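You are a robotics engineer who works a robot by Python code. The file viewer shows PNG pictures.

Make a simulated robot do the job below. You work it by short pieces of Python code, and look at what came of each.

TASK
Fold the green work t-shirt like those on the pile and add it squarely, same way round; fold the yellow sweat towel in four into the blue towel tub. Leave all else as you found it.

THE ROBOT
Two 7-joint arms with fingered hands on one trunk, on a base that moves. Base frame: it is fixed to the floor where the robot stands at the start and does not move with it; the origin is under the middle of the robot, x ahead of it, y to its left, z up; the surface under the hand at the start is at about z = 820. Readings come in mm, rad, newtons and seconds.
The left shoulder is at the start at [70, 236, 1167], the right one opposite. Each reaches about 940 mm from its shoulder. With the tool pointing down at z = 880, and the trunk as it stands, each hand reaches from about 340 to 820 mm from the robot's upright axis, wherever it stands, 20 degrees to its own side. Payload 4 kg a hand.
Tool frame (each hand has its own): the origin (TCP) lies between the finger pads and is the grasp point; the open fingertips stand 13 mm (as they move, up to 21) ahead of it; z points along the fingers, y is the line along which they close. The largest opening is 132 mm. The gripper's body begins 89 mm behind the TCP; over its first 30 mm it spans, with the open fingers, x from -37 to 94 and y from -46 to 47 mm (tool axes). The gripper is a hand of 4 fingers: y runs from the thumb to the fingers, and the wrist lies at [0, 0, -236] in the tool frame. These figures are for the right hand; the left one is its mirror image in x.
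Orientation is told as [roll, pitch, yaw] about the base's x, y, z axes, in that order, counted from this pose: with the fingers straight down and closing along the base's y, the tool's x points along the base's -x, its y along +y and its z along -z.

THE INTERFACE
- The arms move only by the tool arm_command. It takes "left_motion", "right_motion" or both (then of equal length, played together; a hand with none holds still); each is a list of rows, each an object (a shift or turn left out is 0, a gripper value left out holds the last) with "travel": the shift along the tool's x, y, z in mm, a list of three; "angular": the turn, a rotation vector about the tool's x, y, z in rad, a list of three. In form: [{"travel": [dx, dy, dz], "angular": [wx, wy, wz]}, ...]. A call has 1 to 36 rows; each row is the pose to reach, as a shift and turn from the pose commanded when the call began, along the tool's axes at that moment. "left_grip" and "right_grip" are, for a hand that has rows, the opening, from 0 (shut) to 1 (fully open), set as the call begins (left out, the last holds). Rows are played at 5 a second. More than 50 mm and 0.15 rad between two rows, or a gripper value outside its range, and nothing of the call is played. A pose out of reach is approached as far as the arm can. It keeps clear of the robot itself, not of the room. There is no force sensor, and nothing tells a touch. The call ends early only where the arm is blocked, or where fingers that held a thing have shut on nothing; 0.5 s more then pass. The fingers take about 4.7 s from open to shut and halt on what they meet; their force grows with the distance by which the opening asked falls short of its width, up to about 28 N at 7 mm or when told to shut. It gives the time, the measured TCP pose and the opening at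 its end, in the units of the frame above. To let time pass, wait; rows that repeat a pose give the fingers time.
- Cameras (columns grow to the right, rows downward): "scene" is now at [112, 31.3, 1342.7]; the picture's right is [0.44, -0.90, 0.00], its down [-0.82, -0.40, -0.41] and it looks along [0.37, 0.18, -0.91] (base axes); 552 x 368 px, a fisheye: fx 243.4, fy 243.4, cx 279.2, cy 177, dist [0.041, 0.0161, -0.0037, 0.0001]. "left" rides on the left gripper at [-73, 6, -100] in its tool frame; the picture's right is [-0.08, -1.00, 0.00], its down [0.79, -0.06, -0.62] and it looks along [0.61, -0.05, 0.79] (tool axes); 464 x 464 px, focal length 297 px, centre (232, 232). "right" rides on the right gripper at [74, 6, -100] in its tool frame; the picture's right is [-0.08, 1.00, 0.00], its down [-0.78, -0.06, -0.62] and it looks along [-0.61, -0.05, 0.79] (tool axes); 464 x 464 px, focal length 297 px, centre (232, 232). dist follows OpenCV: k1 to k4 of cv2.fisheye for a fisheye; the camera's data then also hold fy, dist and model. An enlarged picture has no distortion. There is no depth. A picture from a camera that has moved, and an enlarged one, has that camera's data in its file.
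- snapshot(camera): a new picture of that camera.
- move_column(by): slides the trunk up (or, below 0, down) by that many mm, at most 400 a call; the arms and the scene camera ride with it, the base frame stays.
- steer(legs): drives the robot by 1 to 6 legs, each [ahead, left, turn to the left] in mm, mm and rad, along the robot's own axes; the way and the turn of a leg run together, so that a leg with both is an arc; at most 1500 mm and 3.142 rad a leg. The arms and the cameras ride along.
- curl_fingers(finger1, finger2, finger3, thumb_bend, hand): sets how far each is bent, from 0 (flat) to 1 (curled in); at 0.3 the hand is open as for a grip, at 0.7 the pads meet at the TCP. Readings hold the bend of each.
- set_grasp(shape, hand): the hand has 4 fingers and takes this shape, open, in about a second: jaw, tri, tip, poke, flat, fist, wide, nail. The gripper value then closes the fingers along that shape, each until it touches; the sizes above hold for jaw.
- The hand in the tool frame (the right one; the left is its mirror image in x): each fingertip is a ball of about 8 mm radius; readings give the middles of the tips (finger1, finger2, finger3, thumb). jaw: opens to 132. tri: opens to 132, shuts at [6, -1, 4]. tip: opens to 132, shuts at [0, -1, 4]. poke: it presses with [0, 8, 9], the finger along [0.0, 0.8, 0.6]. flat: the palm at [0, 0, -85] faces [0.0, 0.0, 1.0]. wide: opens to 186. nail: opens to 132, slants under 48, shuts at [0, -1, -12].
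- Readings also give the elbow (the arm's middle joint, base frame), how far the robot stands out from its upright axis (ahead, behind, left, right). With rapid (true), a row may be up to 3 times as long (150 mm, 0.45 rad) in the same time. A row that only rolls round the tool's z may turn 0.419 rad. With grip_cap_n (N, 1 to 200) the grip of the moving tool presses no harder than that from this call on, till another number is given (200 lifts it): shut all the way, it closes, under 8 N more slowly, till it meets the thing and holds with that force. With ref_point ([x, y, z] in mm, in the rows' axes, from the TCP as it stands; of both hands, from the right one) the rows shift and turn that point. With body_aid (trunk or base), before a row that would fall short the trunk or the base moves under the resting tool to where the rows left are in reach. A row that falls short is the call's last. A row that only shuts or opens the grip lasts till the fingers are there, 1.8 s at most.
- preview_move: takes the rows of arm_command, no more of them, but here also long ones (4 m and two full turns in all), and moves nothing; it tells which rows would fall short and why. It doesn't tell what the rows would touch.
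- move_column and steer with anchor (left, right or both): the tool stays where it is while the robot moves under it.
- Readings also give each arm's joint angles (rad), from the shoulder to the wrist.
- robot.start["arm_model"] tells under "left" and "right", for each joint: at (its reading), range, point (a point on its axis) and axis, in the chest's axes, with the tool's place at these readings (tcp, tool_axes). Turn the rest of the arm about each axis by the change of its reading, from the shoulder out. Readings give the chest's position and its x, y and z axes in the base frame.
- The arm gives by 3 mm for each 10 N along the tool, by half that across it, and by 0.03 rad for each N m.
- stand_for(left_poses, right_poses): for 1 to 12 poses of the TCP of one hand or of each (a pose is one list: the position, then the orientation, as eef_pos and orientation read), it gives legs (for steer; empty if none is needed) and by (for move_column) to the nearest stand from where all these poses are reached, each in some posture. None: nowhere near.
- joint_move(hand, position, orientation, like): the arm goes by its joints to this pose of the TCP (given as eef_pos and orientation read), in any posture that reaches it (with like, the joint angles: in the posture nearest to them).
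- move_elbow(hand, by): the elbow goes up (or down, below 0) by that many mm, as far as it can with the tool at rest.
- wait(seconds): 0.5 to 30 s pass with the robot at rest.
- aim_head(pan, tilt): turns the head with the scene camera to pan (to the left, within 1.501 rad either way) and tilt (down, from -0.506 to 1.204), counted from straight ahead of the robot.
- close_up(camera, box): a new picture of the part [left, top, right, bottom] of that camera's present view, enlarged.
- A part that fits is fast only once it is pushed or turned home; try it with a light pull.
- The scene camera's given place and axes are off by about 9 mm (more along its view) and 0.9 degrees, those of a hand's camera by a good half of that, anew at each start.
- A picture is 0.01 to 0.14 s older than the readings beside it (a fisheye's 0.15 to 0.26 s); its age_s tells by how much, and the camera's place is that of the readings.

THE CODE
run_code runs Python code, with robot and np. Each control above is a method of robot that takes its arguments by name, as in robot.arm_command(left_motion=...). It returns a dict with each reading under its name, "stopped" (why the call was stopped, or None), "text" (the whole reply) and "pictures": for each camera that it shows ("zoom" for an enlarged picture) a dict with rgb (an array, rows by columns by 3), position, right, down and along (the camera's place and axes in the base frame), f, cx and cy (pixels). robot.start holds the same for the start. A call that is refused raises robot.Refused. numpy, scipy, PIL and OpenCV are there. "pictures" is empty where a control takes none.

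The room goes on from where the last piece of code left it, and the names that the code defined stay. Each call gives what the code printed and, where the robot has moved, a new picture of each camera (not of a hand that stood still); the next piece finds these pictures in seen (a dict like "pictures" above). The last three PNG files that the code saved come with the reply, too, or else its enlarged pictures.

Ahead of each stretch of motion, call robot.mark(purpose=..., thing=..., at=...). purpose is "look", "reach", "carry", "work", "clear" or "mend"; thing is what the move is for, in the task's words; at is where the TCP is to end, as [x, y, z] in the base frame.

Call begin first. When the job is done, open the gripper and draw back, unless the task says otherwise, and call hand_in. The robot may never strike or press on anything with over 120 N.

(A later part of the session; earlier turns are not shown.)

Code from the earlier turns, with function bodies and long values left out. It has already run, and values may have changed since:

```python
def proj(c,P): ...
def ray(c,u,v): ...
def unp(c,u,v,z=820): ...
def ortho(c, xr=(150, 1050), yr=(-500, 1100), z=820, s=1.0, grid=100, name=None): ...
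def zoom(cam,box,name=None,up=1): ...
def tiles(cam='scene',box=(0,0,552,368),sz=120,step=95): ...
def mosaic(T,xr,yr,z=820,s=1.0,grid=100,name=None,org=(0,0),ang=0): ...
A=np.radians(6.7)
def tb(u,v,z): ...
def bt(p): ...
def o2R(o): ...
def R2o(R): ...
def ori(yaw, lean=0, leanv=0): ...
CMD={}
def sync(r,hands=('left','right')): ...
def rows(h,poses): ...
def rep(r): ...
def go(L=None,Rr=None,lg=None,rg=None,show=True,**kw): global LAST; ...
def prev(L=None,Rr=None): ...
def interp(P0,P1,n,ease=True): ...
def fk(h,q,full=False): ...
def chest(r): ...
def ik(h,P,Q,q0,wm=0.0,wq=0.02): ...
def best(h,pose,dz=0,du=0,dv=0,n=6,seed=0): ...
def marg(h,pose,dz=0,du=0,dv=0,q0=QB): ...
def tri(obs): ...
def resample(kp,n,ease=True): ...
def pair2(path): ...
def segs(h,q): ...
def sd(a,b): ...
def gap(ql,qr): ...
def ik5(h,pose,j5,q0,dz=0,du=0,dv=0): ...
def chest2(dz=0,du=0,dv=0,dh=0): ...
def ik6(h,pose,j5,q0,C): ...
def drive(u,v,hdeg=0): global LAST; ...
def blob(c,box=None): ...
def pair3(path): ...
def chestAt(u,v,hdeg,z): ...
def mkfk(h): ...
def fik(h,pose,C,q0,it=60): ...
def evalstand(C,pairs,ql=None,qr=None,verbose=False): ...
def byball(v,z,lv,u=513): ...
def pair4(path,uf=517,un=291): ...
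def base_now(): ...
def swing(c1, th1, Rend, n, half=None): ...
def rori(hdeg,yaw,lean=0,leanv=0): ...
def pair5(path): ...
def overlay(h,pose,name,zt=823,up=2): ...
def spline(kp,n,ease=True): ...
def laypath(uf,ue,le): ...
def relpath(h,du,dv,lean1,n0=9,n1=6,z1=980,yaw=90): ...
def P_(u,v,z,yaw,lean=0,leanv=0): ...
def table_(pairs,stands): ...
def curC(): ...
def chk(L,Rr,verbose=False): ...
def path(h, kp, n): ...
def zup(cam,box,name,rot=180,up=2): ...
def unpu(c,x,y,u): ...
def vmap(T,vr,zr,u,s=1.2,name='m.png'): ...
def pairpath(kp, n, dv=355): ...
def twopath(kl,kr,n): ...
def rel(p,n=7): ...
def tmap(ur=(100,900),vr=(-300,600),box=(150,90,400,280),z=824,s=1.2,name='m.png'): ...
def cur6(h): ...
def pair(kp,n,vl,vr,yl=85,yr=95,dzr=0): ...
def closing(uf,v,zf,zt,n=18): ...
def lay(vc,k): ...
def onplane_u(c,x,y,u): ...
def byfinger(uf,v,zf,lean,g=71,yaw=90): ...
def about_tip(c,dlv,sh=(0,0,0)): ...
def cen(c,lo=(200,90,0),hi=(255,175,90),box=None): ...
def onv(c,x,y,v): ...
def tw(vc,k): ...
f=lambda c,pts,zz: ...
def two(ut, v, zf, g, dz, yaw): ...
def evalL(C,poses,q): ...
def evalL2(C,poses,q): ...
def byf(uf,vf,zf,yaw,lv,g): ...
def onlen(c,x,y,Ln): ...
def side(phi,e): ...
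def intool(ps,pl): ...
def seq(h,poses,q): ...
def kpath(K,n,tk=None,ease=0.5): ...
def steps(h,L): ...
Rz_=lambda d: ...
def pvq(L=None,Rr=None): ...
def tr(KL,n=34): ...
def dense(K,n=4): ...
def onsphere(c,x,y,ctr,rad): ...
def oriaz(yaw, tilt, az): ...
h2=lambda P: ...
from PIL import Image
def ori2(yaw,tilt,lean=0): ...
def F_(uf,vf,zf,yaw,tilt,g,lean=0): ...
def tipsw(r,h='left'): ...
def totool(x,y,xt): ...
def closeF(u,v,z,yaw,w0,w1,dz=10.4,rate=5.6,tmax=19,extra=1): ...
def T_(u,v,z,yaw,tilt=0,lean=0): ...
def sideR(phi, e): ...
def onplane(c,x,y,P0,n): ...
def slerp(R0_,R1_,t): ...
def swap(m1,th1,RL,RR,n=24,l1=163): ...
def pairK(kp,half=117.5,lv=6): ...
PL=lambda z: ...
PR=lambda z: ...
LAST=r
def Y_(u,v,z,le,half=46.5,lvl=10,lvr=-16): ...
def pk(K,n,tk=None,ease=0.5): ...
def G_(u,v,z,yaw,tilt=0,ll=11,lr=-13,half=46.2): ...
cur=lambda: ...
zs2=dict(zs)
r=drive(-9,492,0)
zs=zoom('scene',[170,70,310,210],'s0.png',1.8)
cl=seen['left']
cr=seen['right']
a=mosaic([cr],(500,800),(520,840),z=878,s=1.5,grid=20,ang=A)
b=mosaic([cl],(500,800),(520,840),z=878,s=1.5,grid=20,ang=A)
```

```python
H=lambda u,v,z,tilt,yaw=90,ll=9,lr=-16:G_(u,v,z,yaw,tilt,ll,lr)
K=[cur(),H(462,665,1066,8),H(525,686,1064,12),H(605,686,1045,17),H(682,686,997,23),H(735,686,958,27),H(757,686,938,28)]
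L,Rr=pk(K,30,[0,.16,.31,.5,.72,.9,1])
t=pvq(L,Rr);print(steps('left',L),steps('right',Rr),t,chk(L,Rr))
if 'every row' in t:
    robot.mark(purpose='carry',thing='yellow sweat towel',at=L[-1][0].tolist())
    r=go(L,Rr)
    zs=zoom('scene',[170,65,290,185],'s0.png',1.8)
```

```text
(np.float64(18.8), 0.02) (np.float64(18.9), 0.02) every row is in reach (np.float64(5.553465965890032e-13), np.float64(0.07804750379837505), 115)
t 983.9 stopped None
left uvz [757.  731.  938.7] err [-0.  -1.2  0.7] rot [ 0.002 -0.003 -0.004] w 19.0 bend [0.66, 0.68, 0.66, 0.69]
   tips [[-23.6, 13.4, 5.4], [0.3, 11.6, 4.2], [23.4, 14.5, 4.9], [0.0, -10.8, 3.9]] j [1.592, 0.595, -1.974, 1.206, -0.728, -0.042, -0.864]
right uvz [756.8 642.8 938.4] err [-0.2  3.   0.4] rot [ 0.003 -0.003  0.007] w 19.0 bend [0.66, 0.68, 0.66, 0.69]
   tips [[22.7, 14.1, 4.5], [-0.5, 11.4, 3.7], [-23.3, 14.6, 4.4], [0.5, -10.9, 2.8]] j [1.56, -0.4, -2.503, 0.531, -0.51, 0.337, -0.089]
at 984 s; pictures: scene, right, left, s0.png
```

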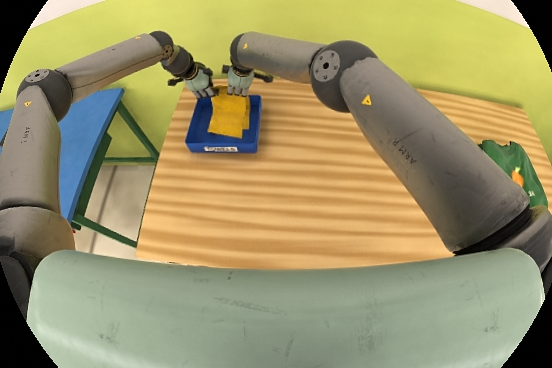

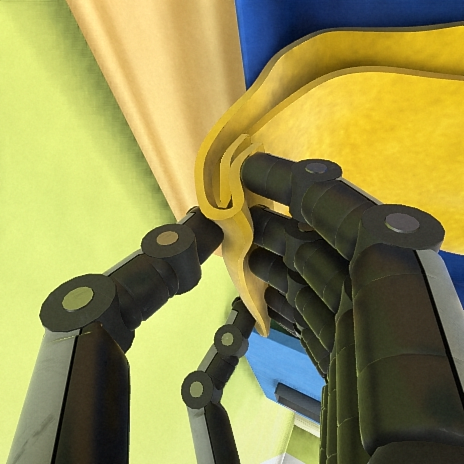

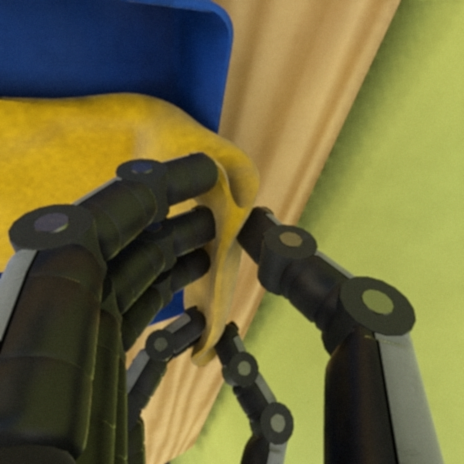

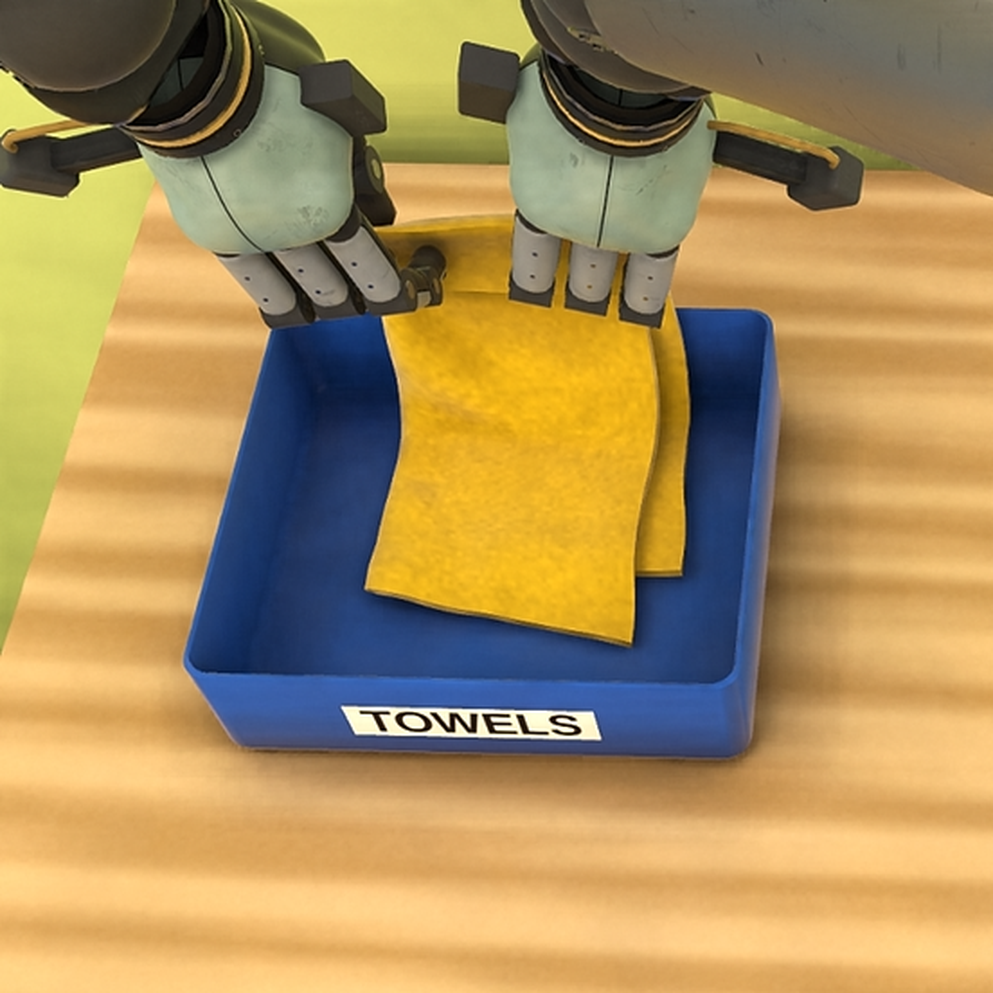

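```python
zs2=dict(zs);zs2['position']=np.array(zs['position'])+tb(9,9,0)
k=1/1.8
print('rim',f(zs2,[(186*k,672*k),(733*k,688*k),(770*k,310*k),(268*k,322*k)],878))
print('crease corner',f(zs2,[(365*k,590*k)],830),'inner',f(zs2,[(633*k,642*k)],828),'outer',f(zs2,[(683*k,573*k)],827))
print('floor far edge',f(zs2,[(350*k,392*k),(720*k,410*k)],824))
for h in('left','right'):
    for q in tipsw(LAST,h): print(q,(proj(zs2,tb(*q))*1.8).round(0))
cr=seen['right']
print('outer edge',f(cr,[(463,24),(400,28),(330,30)],827),'inner edge',f(cr,[(463,77),(400,68),(350,67)],830))
zr=zoom('right',[150,0,464,314],'r0.png',1.8)
```

```text
rim [[559.0, 801.0], [550.0, 572.0], [764.0, 563.0], [758.0, 798.0]]
crease corner [[639.0, 750.0]] inner [[610.0, 624.0]] outer [[650.0, 604.0]]
floor far edge [[766.0, 775.0], [753.0, 591.0]]
[747.8, 752.6, 924.1] [333. 259.]
[748.7, 729.3, 929.7] [383. 248.]
[746.4, 706.2, 931.3] [434. 248.]
[768.3, 731.2, 940.3] [378. 196.]
[746.6, 623.9, 921.9] [624. 264.]
[748.4, 645.6, 930.2] [573. 246.]
[745.8, 668.1, 934.5] [519. 243.]
[767.7, 641.7, 940.8] [581. 196.]
outer edge [[691.0, 615.0], [716.0, 615.0], [748.0, 615.0]] inner edge [[684.0, 636.0], [712.0, 632.0], [736.0, 632.0]]
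at 984 s; pictures: r0.png
```

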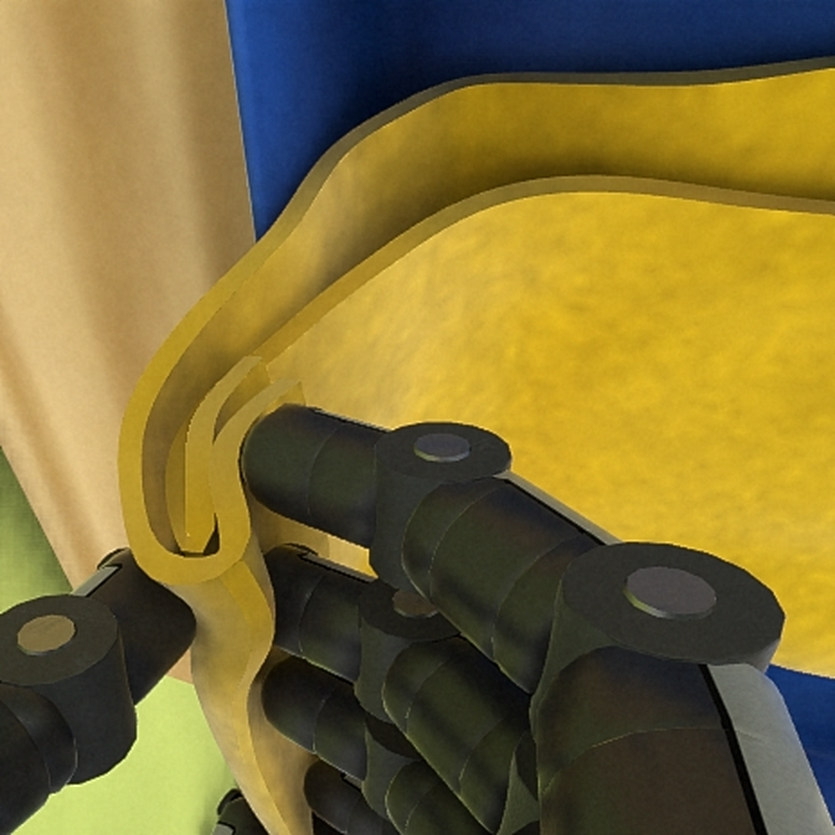

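```python
K=[cur(),H(715,686,1000,24),H(640,686,1085,17),H(545,686,1112,11),H(490,686,1085,9)]
La,Ra=pk(K,18,[0,.22,.52,.8,1])
print(steps('left',La),steps('right',Ra),pvq(La,Ra))
K2=[K[-1],H(525,686,1055,11),H(575,686,1025,15),H(628,686,993,20),H(672,686,946,26),H(697,686,902,30,ll=7,lr=-18),H(722,686,882,32,ll=6,lr=-19),H(752,686,890,34,ll=5,lr=-20),H(757,686,915,33,ll=6,lr=-19)]
Lb,Rb=pk(K2,34,[0,.1,.22,.35,.49,.61,.72,.88,1],ease=0.3)
ql=np.array(LAST['left_joint angles']);qr=np.array(LAST['right_joint angles'])
print(evalstand(curC(),list(zip(La+Lb,Ra+Rb)),ql,qr))
print(pvq((La+Lb)[1::2],(Ra+Rb)[1::2]))
```

```text
(np.float64(27.0), 0.03) (np.float64(27.0), 0.03) every row is in reach
(np.float64(2.8722768891984796e-10), np.float64(0.011823232521233795), 114)
every row is in reach
at 984 s; pictures: scene
```

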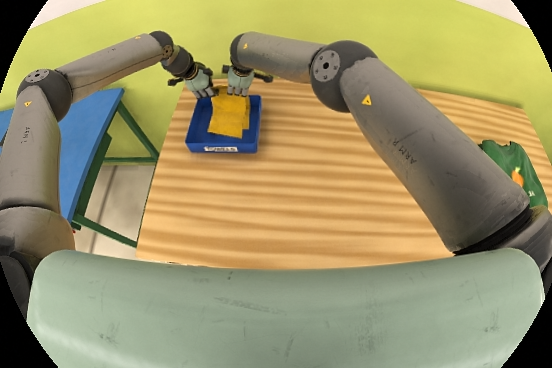

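```python
robot.mark(purpose='mend',thing='yellow sweat towel',at=La[-1][0].tolist())
r=go(La,Ra)
zs=zoom('scene',[160,75,280,195],'s0.png',1.6)
```

```text
t 988.6 stopped None
left uvz [ 489.4  732.5 1086.1] err [-0.6  0.3  1.1] rot [ 0.003 -0.004  0.003] w 18.5 bend [0.66, 0.67, 0.66, 0.69]
   tips [[-23.6, 13.4, 5.4], [-0.2, 12.8, 5.5], [23.4, 14.5, 4.9], [0.5, -10.2, 3.0]] j [2.114, 0.981, -1.995, 2.107, -1.239, 0.187, -0.422]
right uvz [ 489.3  640.6 1085.3] err [-0.7  0.8  0.3] rot [ 0.002  0.    -0.002] w 18.5 bend [0.66, 0.67, 0.66, 0.69]
   tips [[22.7, 14.1, 4.5], [0.8, 12.7, 4.5], [-23.3, 14.6, 4.4], [-0.1, -10.8, 3.1]] j [1.977, 0.014, -1.836, 1.66, -1.005, 0.188, 0.171]
at 989 s; pictures: scene, right, left, s0.png
```

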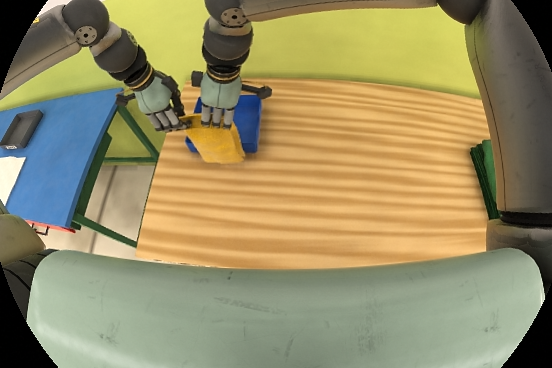

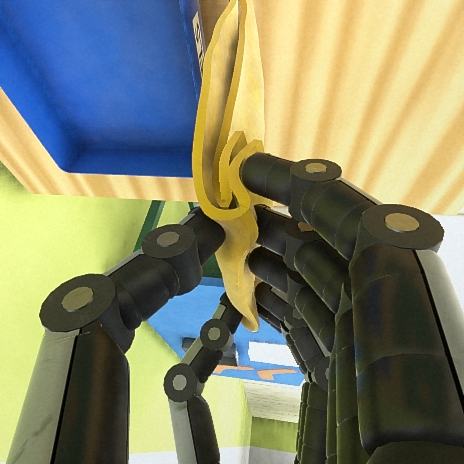

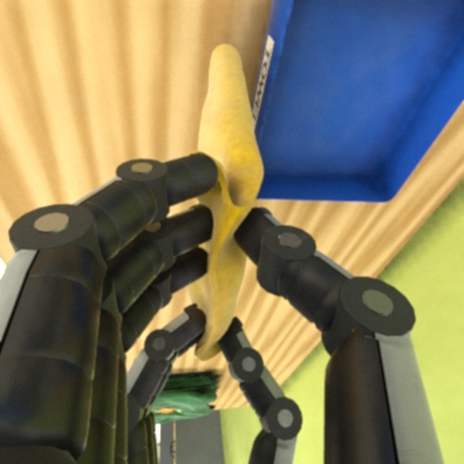

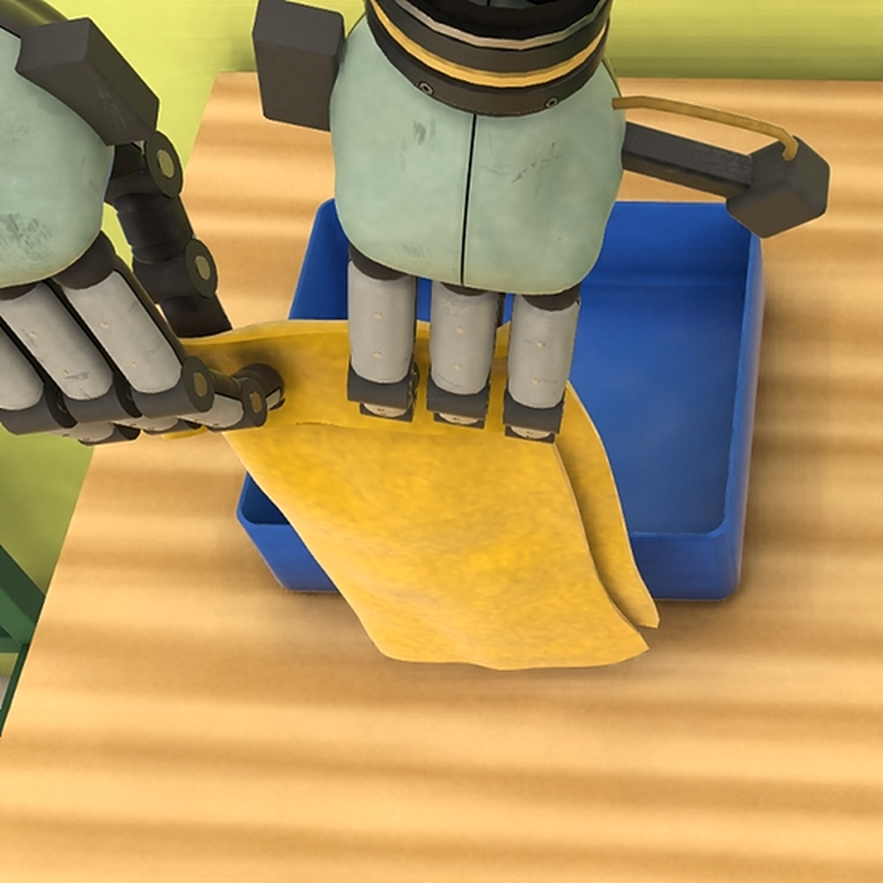

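```python
K2=[cur(),H(527,686,1055,11),H(577,686,1023,15),H(628,686,991,20),H(670,686,945,26),H(695,686,902,30,ll=7,lr=-18),H(720,686,882,32,ll=6,lr=-19)]
Lb,Rb=pk(K2,24,[0,.14,.31,.49,.68,.86,1],ease=0.3)
t=pvq(Lb,Rb);print(steps('left',Lb),steps('right',Rb),t)
if 'every row' in t:
    robot.mark(purpose='carry',thing='yellow sweat towel',at=Lb[-1][0].tolist())
    r=go(Lb,Rb)
    zs=zoom('scene',[170,65,290,185],'s0.png',1.8)
```

```text
(np.float64(16.2), 0.027) (np.float64(16.2), 0.027) every row is in reach
t 995.3 stopped None
left uvz [720.  731.  882.9] err [ 0.  -1.2  0.9] rot [-0.001 -0.005 -0.005] w 19.0 bend [0.66, 0.68, 0.66, 0.69]
   tips [[-23.6, 13.4, 5.4], [-0.4, 11.7, 4.4], [23.4, 14.5, 4.9], [0.3, -12.2, 4.5]] j [1.567, 0.632, -2.133, 1.384, -0.541, -0.237, -0.791]
right uvz [719.9 642.3 882.4] err [-0.1  2.5  0.4] rot [0.003 0.001 0.002] w 19.0 bend [0.66, 0.68, 0.66, 0.69]
   tips [[22.7, 14.1, 4.5], [-0.5, 11.4, 4.3], [-23.3, 14.6, 4.4], [0.0, -11.1, 3.3]] j [1.421, -0.206, -2.066, 0.784, -0.595, -0.154, -0.396]
at 995 s; pictures: scene, right, left, s0.png
```

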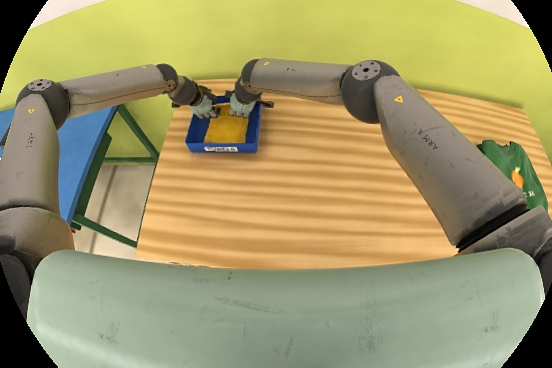

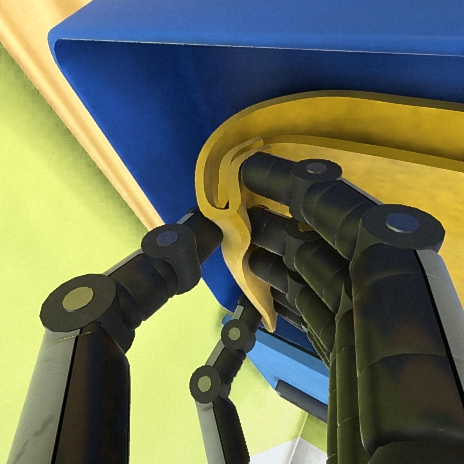

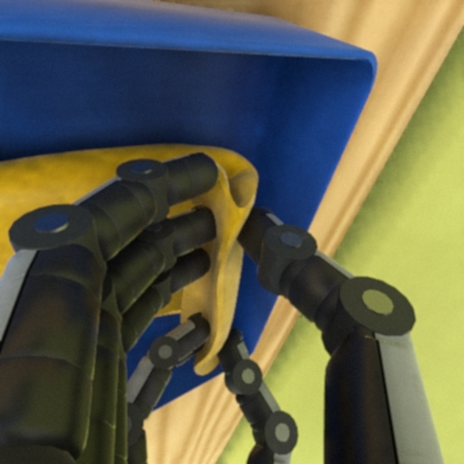

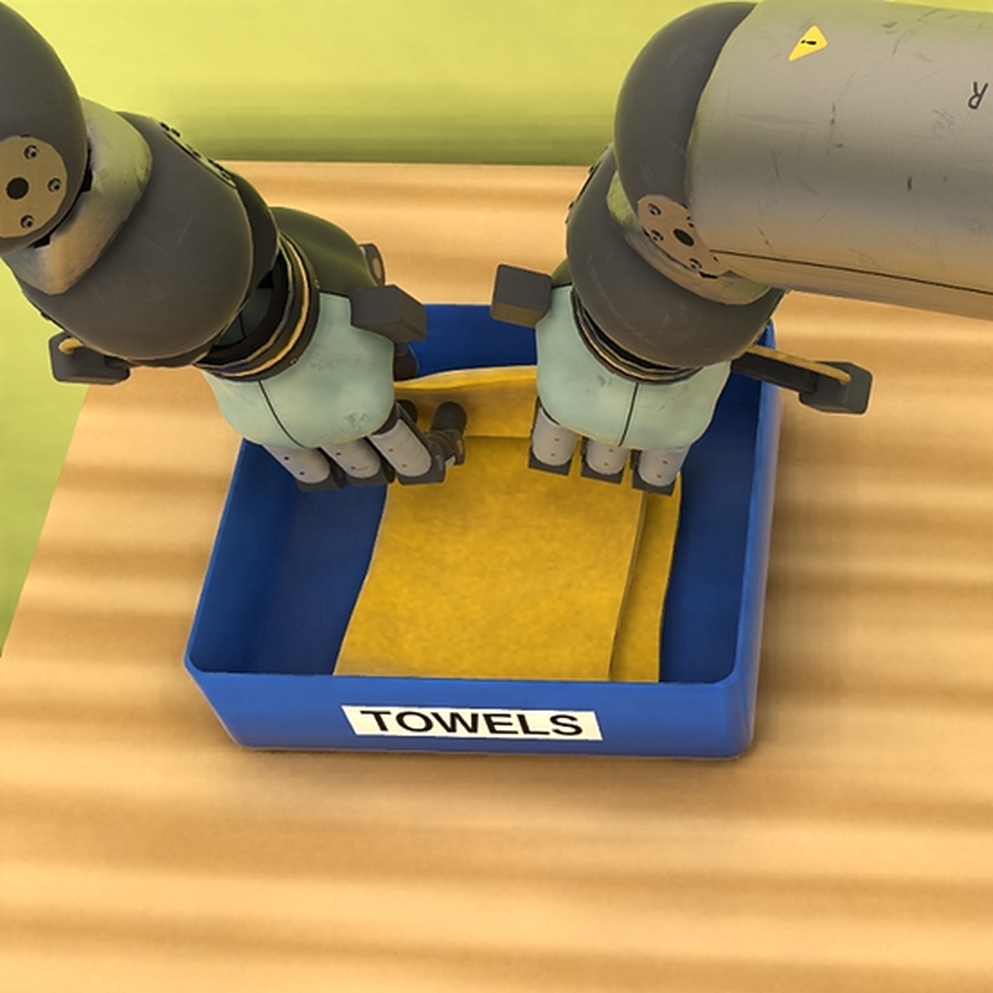

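```python
K2=[cur(),H(748,686,892,34,ll=5,lr=-20),H(756,686,913,33,ll=6,lr=-19)]
Lb,Rb=pk(K2,8,[0,.55,1])
t=pvq(Lb,Rb);print(steps('left',Lb),steps('right',Rb),t)
if 'every row' in t:
    robot.mark(purpose='carry',thing='yellow sweat towel',at=Lb[-1][0].tolist())
    r=go(Lb,Rb)
    zs=zoom('scene',[180,80,270,170],'s0.png',1.8)
```

```text
(np.float64(8.0), 0.012) (np.float64(8.0), 0.012) every row is in reach
t 997.5 stopped None
left uvz [755.5 730.9 913.5] err [-0.5 -1.3  0.5] rot [ 0.006 -0.005 -0.005] w 19.0 bend [0.66, 0.68, 0.66, 0.7]
   tips [[-23.6, 13.4, 5.4], [-0.4, 11.7, 4.4], [23.4, 14.5, 4.9], [0.3, -12.2, 4.5]] j [1.595, 0.585, -2.103, 1.279, -0.585, -0.173, -0.808]
right uvz [756.8 642.9 913.4] err [0.8 3.1 0.4] rot [ 0.    -0.004  0.003] w 19.2 bend [0.66, 0.68, 0.66, 0.69]
   tips [[22.7, 14.1, 4.5], [-0.5, 11.4, 4.3], [-23.3, 14.6, 4.4], [0.0, -11.1, 3.3]] j [1.429, -0.286, -2.068, 0.571, -0.616, -0.037, -0.457]
at 998 s; pictures: scene, right, left, s0.png
```

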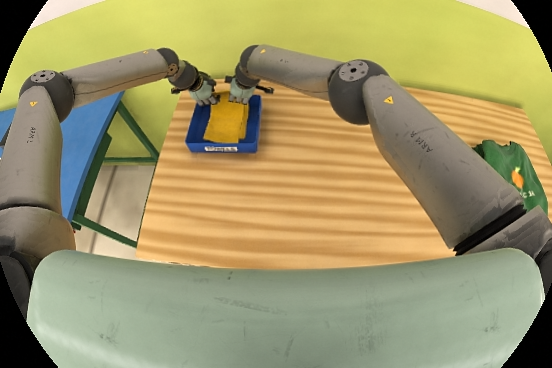

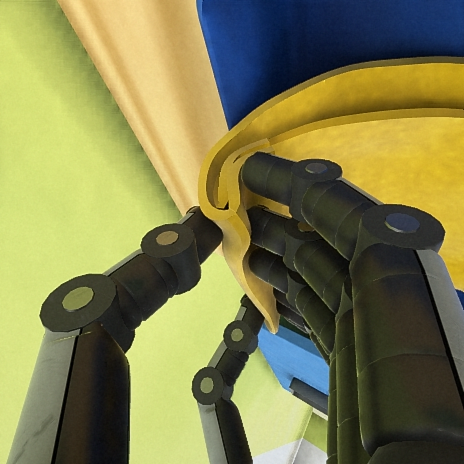

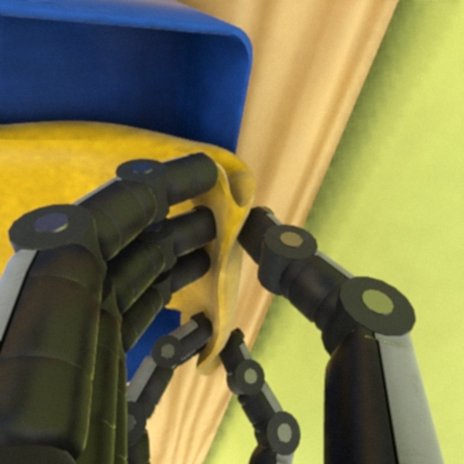

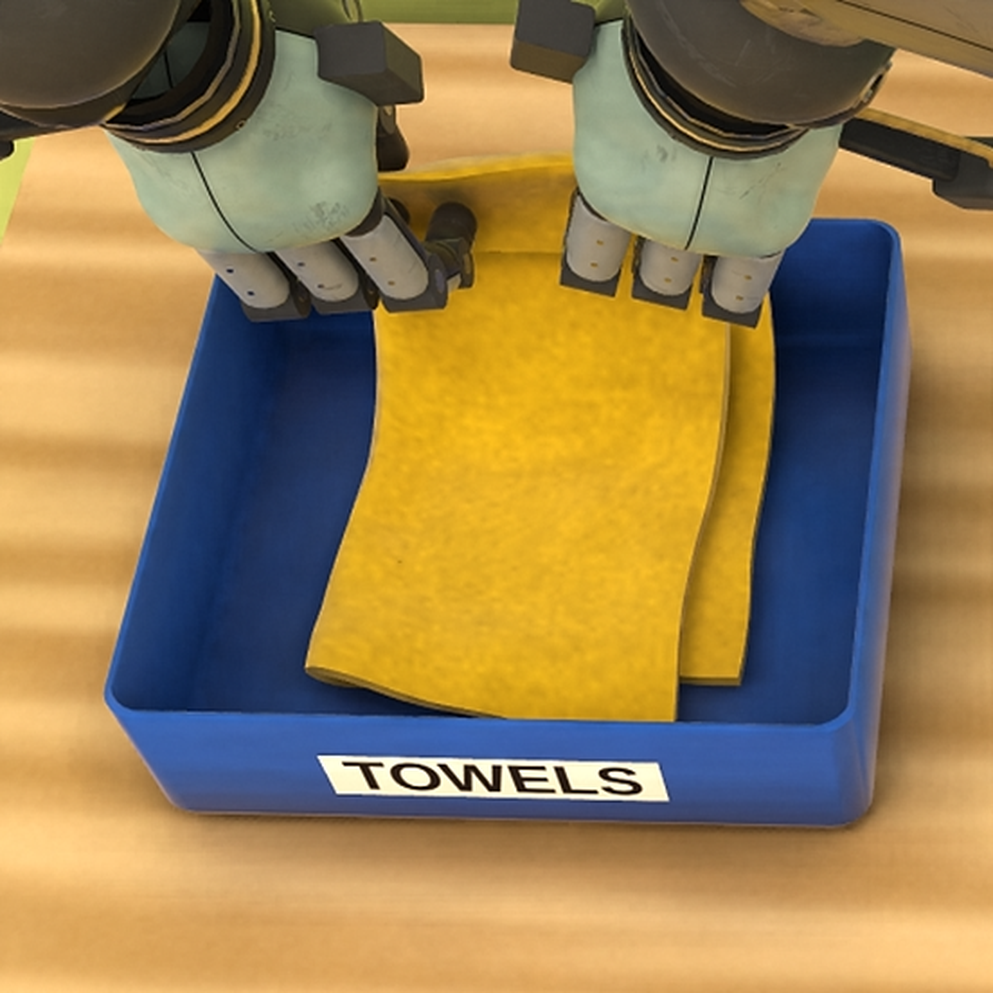

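```python
zs2=dict(zs);zs2['position']=np.array(zs['position'])+tb(12,12,0)
print('crease corner',f(zs2,[(305*k,668*k)],830),'inner edge',f(zs2,[(677*k,718*k)],828),'outer',f(zs2,[(741*k,681*k)],827))
K2=[cur(),H(725,686,955,27,ll=7,lr=-18),H(674,686,1006,18,ll=9,lr=-16)]
Lb,Rb=pk(K2,10,[0,.45,1])
t=pvq(Lb,Rb);print(steps('left',Lb),steps('right',Rb),t)
if 'every row' in t:
    robot.mark(purpose='work',thing='yellow sweat towel',at=Lb[-1][0].tolist())
    r=go(Lb,Rb,show=False)
    zs=zoom('scene',[180,80,270,170],'s0.png',1.8)
```

```text
crease corner [[613.0, 764.0]] inner edge [[594.0, 638.0]] outer [[609.0, 617.0]]
(np.float64(15.6), 0.035) (np.float64(15.6), 0.035) every row is in reach
at 1000 s; pictures: scene, right, left, s0.png
```

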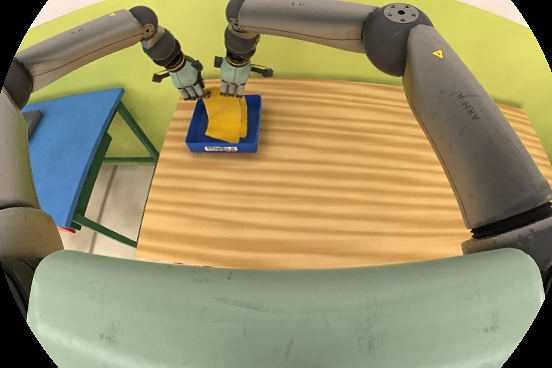

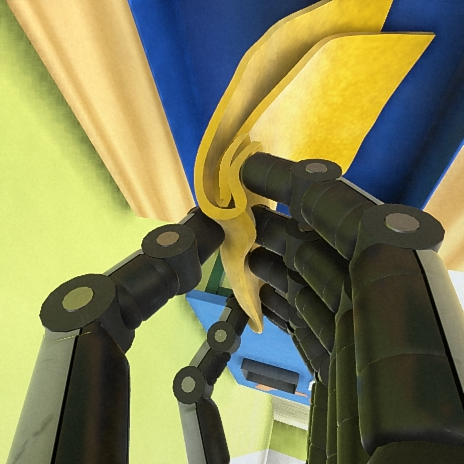

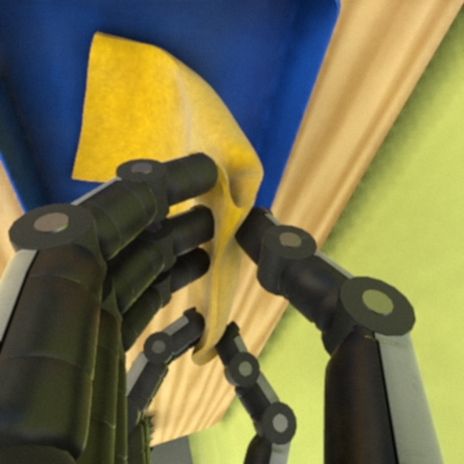

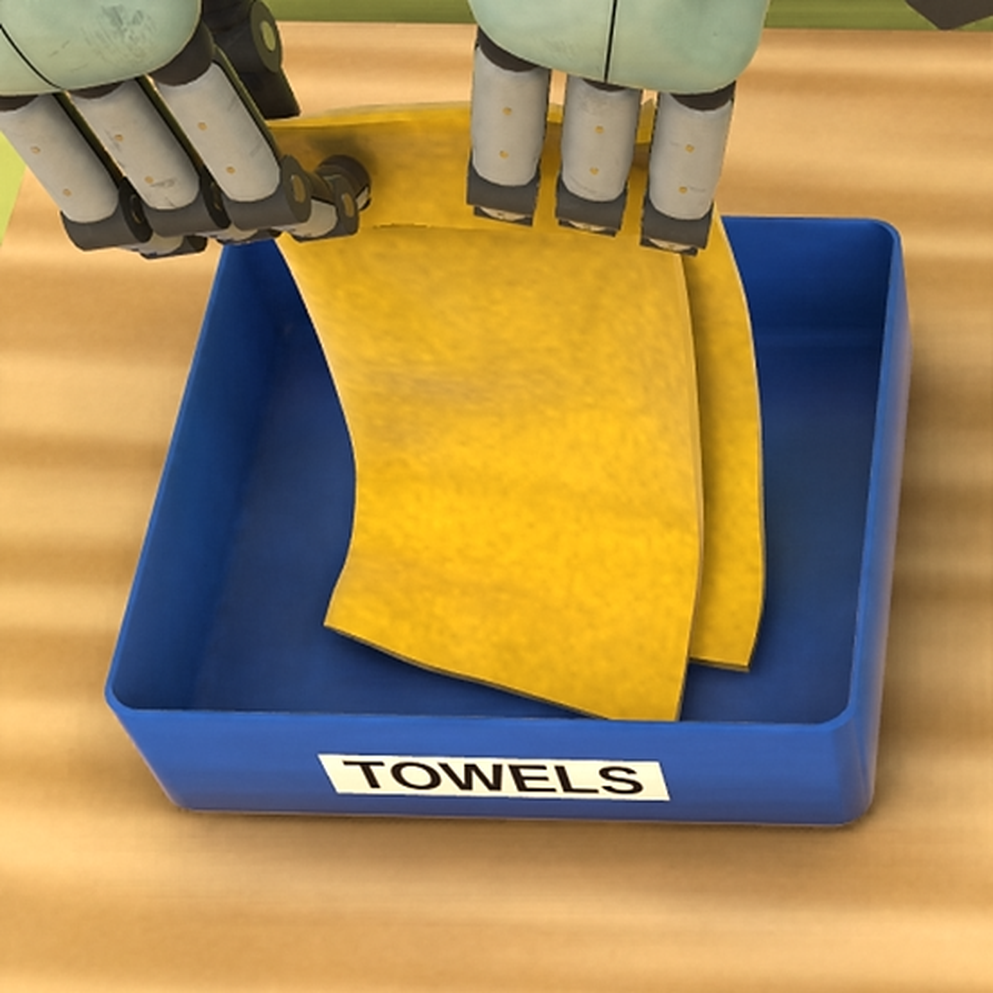

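```python
cr=seen['right'];cl=seen['left']
print('R cam outer',f(cr,[(391,2)],827),'inner',f(cr,[(435,33)],828),'L cam crease',f(cl,[(96,32)],830),'inner',f(cl,[(72,179)],828))
a,b=H(668,686,1012,16,ll=12,lr=-12);b=(b[0]+[0,0,18],b[1])
a=(a[0]+tb(0,-1,0),a[1])
L=interp(CMD['left'],a,5);Rr=interp(CMD['right'],b,5)
t=pvq(L,Rr);print(steps('left',L),steps('right',Rr),t,np.linalg.norm(a[0]-b[0]))
if 'every row' in t:
    robot.mark(purpose='work',thing='yellow sweat towel',at=b[0].tolist())
    r=go(L,Rr,show=False)
    zs=zoom('scene',[180,80,270,170],'s0.png',1.8)
```

```text
R cam outer [[616.0, 625.0]] inner [[585.0, 645.0]] L cam crease [[627.0, 752.0]] inner [[583.0, 630.0]]
(np.float64(2.1), 0.016) (np.float64(6.1), 0.019) every row is in reach 93.15556880831132
at 1002 s; pictures: scene, right, left, s0.png
```

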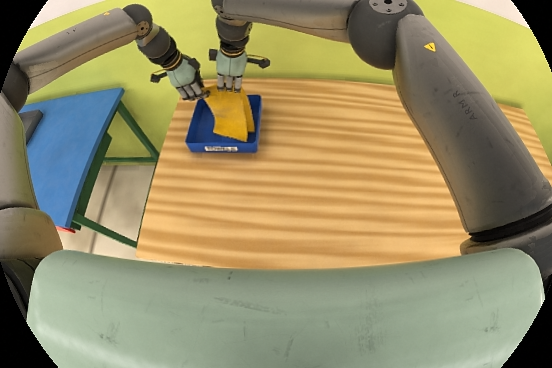

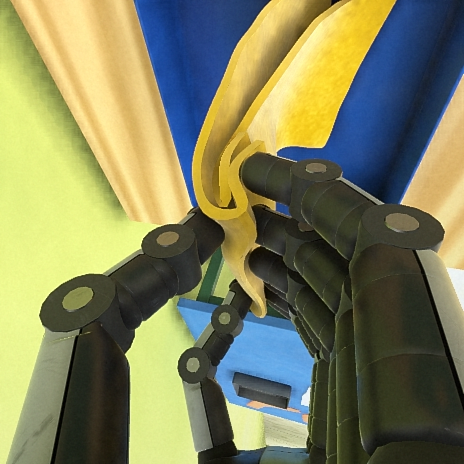

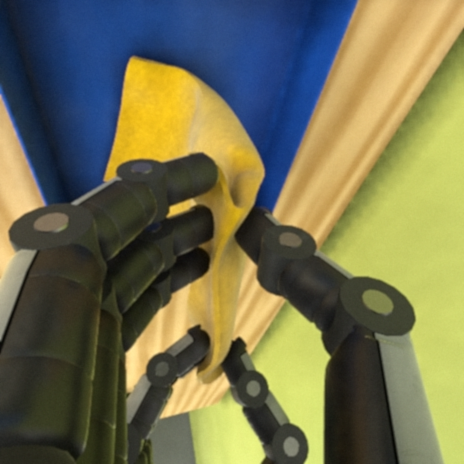

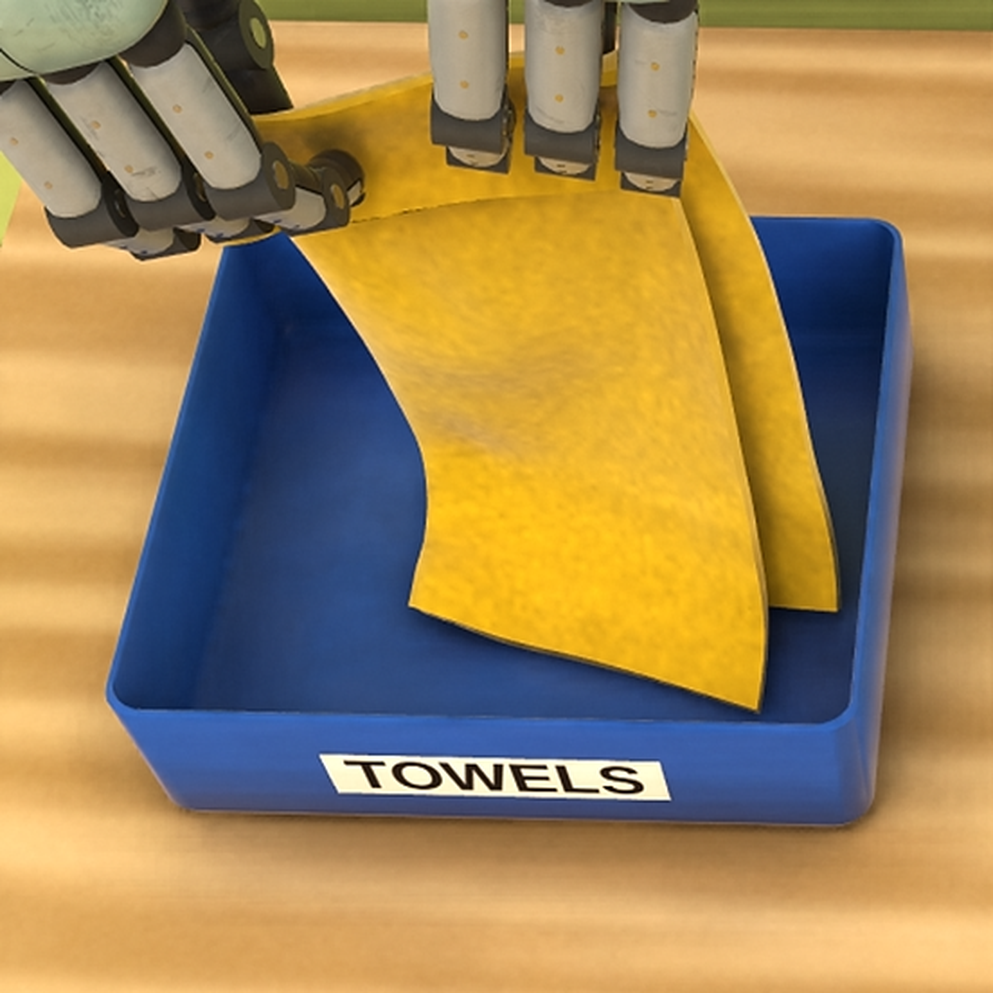

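```python
zs2=dict(zs);zs2['position']=np.array(zs['position'])+tb(12,12,0)
print('before: crease',f(zs2,[(410*k,605*k)],830),'inner',f(zs2,[(760*k,710*k)],828),'outer',f(zs2,[(838*k,610*k)],827))
a,b=H(660,680,995,16,ll=10,lr=-15)
L=interp(CMD['left'],a,6);Rr=interp(CMD['right'],b,6)
t=pvq(L,Rr);print(steps('left',L),steps('right',Rr),t)
if 'every row' in t:
    robot.mark(purpose='work',thing='yellow sweat towel',at=b[0].tolist())
    r=go(L,Rr,show=False)
    zs=zoom('scene',[180,80,270,170],'s0.png',1.8)
```

```text
before: crease [[639.0, 732.0]] inner [[596.0, 610.0]] outer [[638.0, 586.0]]
(np.float64(4.0), 0.007) (np.float64(7.4), 0.011) every row is in reach
at 1004 s; pictures: scene, right, left, s0.png
```

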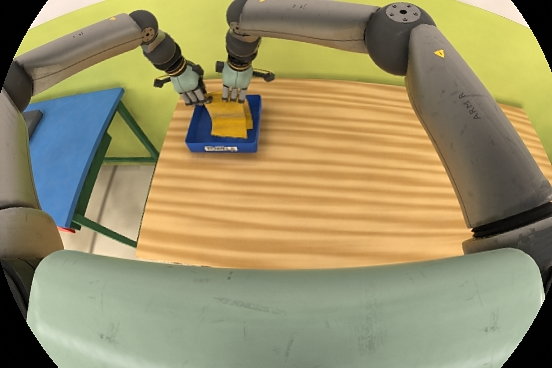

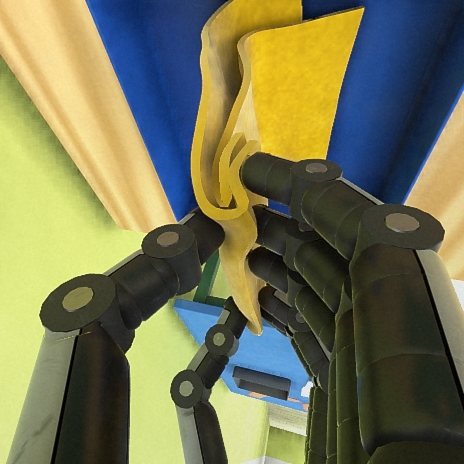

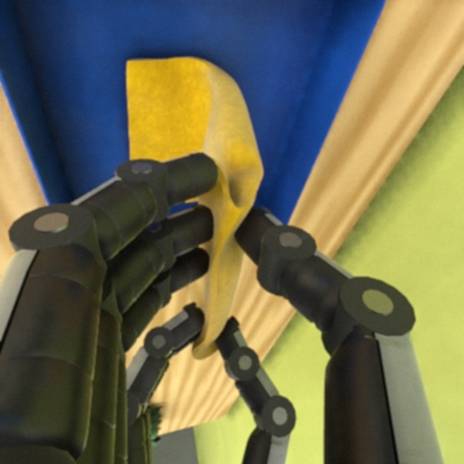

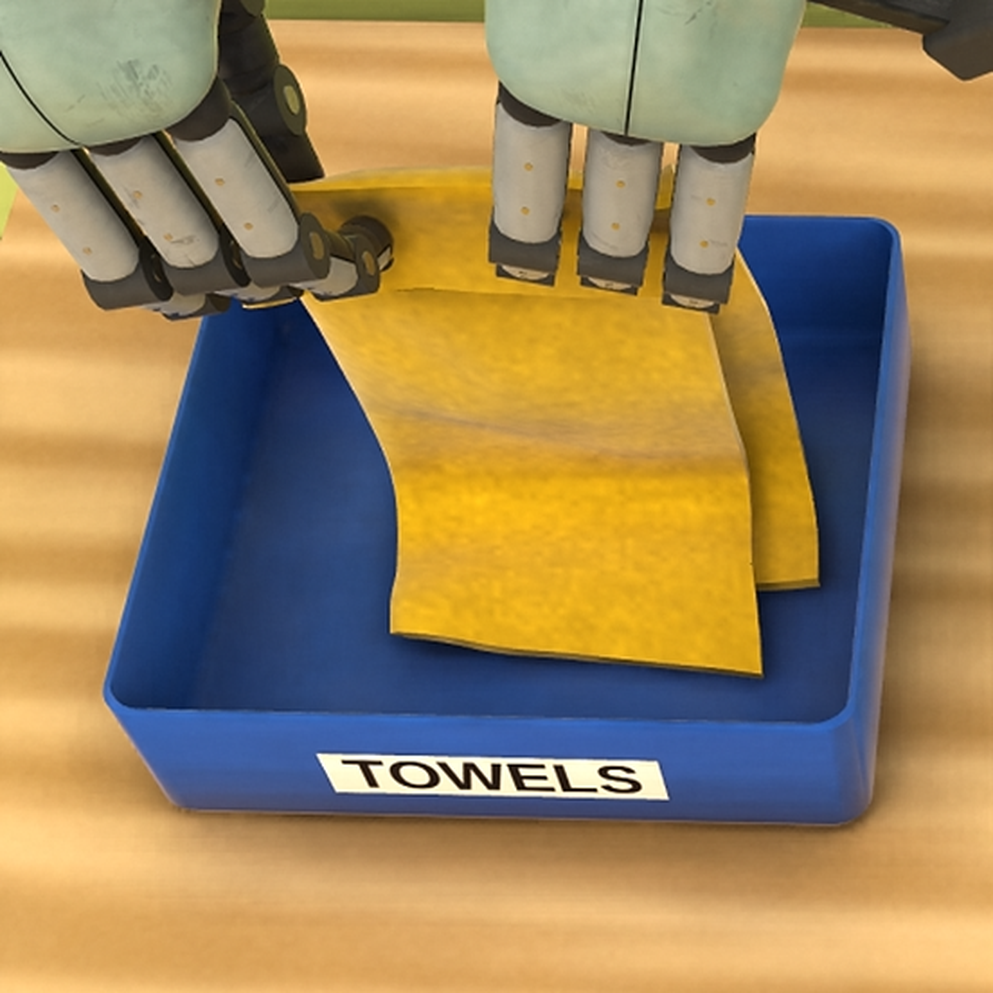

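```python
zs2=dict(zs);zs2['position']=np.array(zs['position'])+tb(12,12,0)
print('crease',f(zs2,[(391*k,631*k)],830),'inner',f(zs2,[(762*k,673*k)],828),'outer',f(zs2,[(819*k,584*k)],827))
print('rim',f(zs2,[(112*k,700*k),(845*k,720*k),(893*k,222*k)],878),'far floor',f(zs2,[(820*k,345*k)],824))
cr=seen['right'];cl=seen['left']
print('R cam inner',f(cr,[(364,7)],828),f(cr,[(301,2)],827),'L cam crease',f(cl,[(126,60)],830))
print(tri([(zs2,762*k,673*k),(cr,364,7)]),tri([(zs2,391*k,631*k),(cl,126,60)]))
rep(LAST)
```

```text
crease [[628.0, 737.0]] inner [[611.0, 610.0]] outer [[649.0, 592.0]]
rim [[566.0, 803.0], [557.0, 576.0], [766.0, 567.0]] far floor [[761.0, 597.0]]
R cam inner [[611.0, 616.0]] [[651.0, 610.0]] L cam crease [[624.0, 729.0]]
(array([610.6, 612.3, 830. ]), [[-4.2, -1.4], [1.6, -5.3]]) (array([623.1, 733. , 837.9]), [[1.7, -1.6], [-1.6, -1.7]])
t 1003.6 stopped None
left uvz [659.8 726.1 996.3] err [-0.2 -0.1  1.3] rot [-0.003  0.    -0.002] w 18.7 bend [0.66, 0.67, 0.65, 0.69]
   tips [[-23.6, 13.4, 5.4], [-0.1, 12.6, 5.3], [23.4, 15.8, 4.7], [0.0, -10.6, 2.1]] j [1.819, 0.71, -2.042, 1.513, -0.949, 0.11, -0.698]
right uvz [659.3 635.5 995.3] err [-0.7  1.7  0.3] rot [ 0.002  0.001 -0.005] w 18.7 bend [0.66, 0.67, 0.66, 0.69]
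   tips [[22.7, 14.1, 4.5], [0.2, 12.4, 5.5], [-23.3, 14.6, 4.4], [-0.5, -10.5, 2.7]] j [1.681, -0.148, -1.909, 0.969, -0.977, 0.126, -0.332]
at 1004 s; pictures: none, as the robot has not moved
```

```python
K2=[cur(),H(690,674,1001,20,ll=9,lr=-16),H(716,670,998,24,ll=8,lr=-17)]
L,Rr=pk(K2,7,[0,.5,1])
t=pvq(L,Rr);print(steps('left',L),steps('right',Rr),t)
if 'every row' in t:
    robot.mark(purpose='work',thing='yellow sweat towel',at=L[-1][0].tolist())
    r=go(L,Rr,show=False)
    zs=zoom('scene',[180,80,270,170],'s0.png',1.8)
```

```text
(np.float64(10.2), 0.026) (np.float64(10.2), 0.026) every row is in reach
at 1006 s; pictures: scene, right, left, s0.png
```

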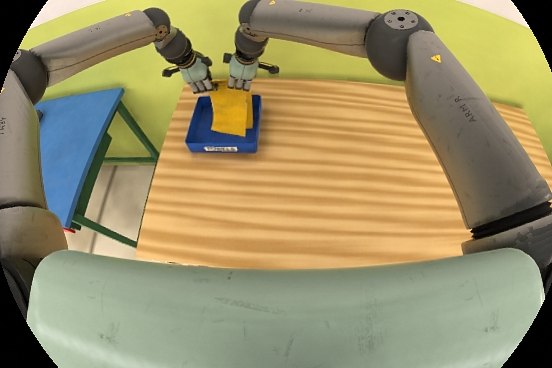

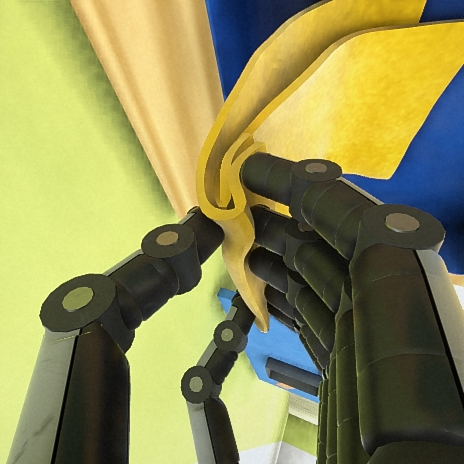

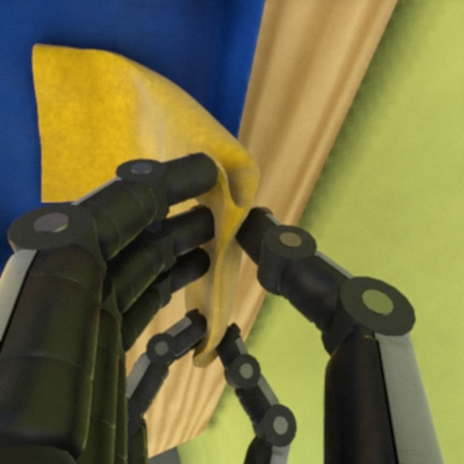

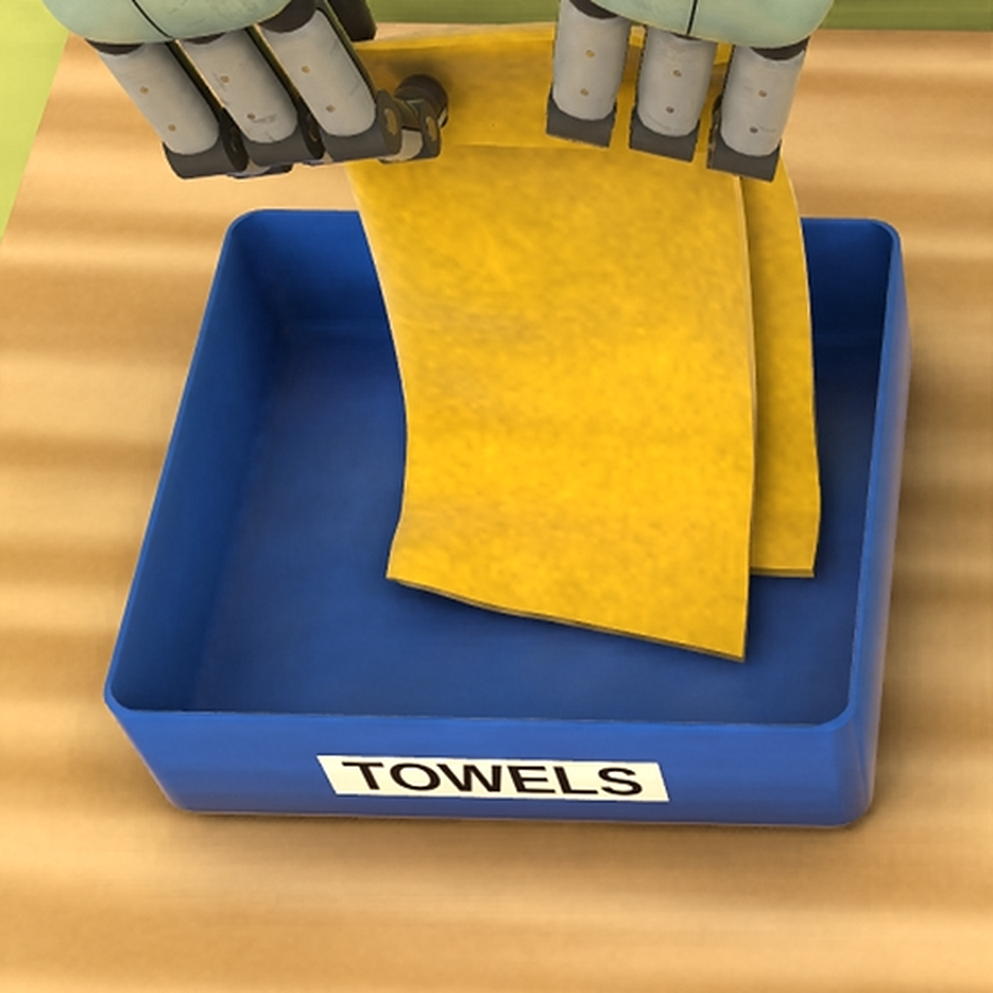

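```python
K=[cur(),H(695,668,1075,18),H(640,640,1128,12,yaw=100),G_(545,575,1122,140,5,12,-12),G_(482,535,1075,178,4,13,-10)]
La,Ra=pk(K,24,[0,.2,.42,.7,1],ease=0.3)
K2=[K[-1],G_(480,490,1045,180,6,13,-10),G_(480,430,1005,180,8,13,-10),G_(480,360,940,180,8,13,-10),G_(480,300,880,180,6,13,-10),G_(480,262,848,180,2,13,-10)]
Lb,Rb=pk(K2,22,[0,.17,.38,.63,.85,1],ease=0.3)
print(steps('left',La),steps('right',Ra))
print(chk(La+Lb,Ra+Rb))
print(pvq((La+Lb)[1::2],(Ra+Rb)[1::2]))
```

```text
(np.float64(27.9), 0.128) (np.float64(18.1), 0.136)
(np.float64(18.338224880424267), np.float64(0.0), 106)
left hand would fall short: (row 21: joint 2, 5 at its end (1 is at the shoulder); short by 36.0 mm and 0.017 rad; no clear posture reaches the last pose from here; it does with the base -71
at 1006 s; pictures: scene
```

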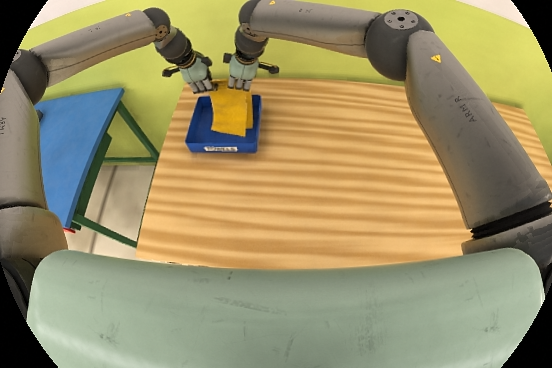

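```python
def G2(u,v,z,yaw,tl,tr_,ll,lr,half=46.2):
    return G_(u,v,z,yaw,tl,ll,lr,half)[0],G_(u,v,z,yaw,tr_,ll,lr,half)[1]
uc=462
K=[cur(),H(695,668,1075,18),H(635,655,1130,12,yaw=100),G_(535,625,1125,140,5,12,-12),G_(uc+2,600,1075,178,2,13,-10)]
La,Ra=pk(K,24,[0,.2,.42,.7,1],ease=0.3)
K2=[K[-1],G2(uc,550,1045,180,2,6,13,-10),G2(uc,485,1005,180,0,8,13,-10),G2(uc,412,940,180,-3,8,13,-10),G2(uc,352,880,180,-6,6,13,-10),G2(uc,315,848,180,-8,2,13,-10)]
Lb,Rb=pk(K2,22,[0,.17,.38,.63,.85,1],ease=0.3)
print(steps('left',La),steps('right',Ra))
print(chk(La+Lb,Ra+Rb))
print(pvq((La+Lb)[1::2],(Ra+Rb)[1::2]))
```

```text
(np.float64(25.5), 0.128) (np.float64(18.4), 0.136)
(np.float64(1.2251137264692912e-12), np.float64(0.16592311130709875), 116)
every row is in reach
at 1006 s; pictures: scene
```

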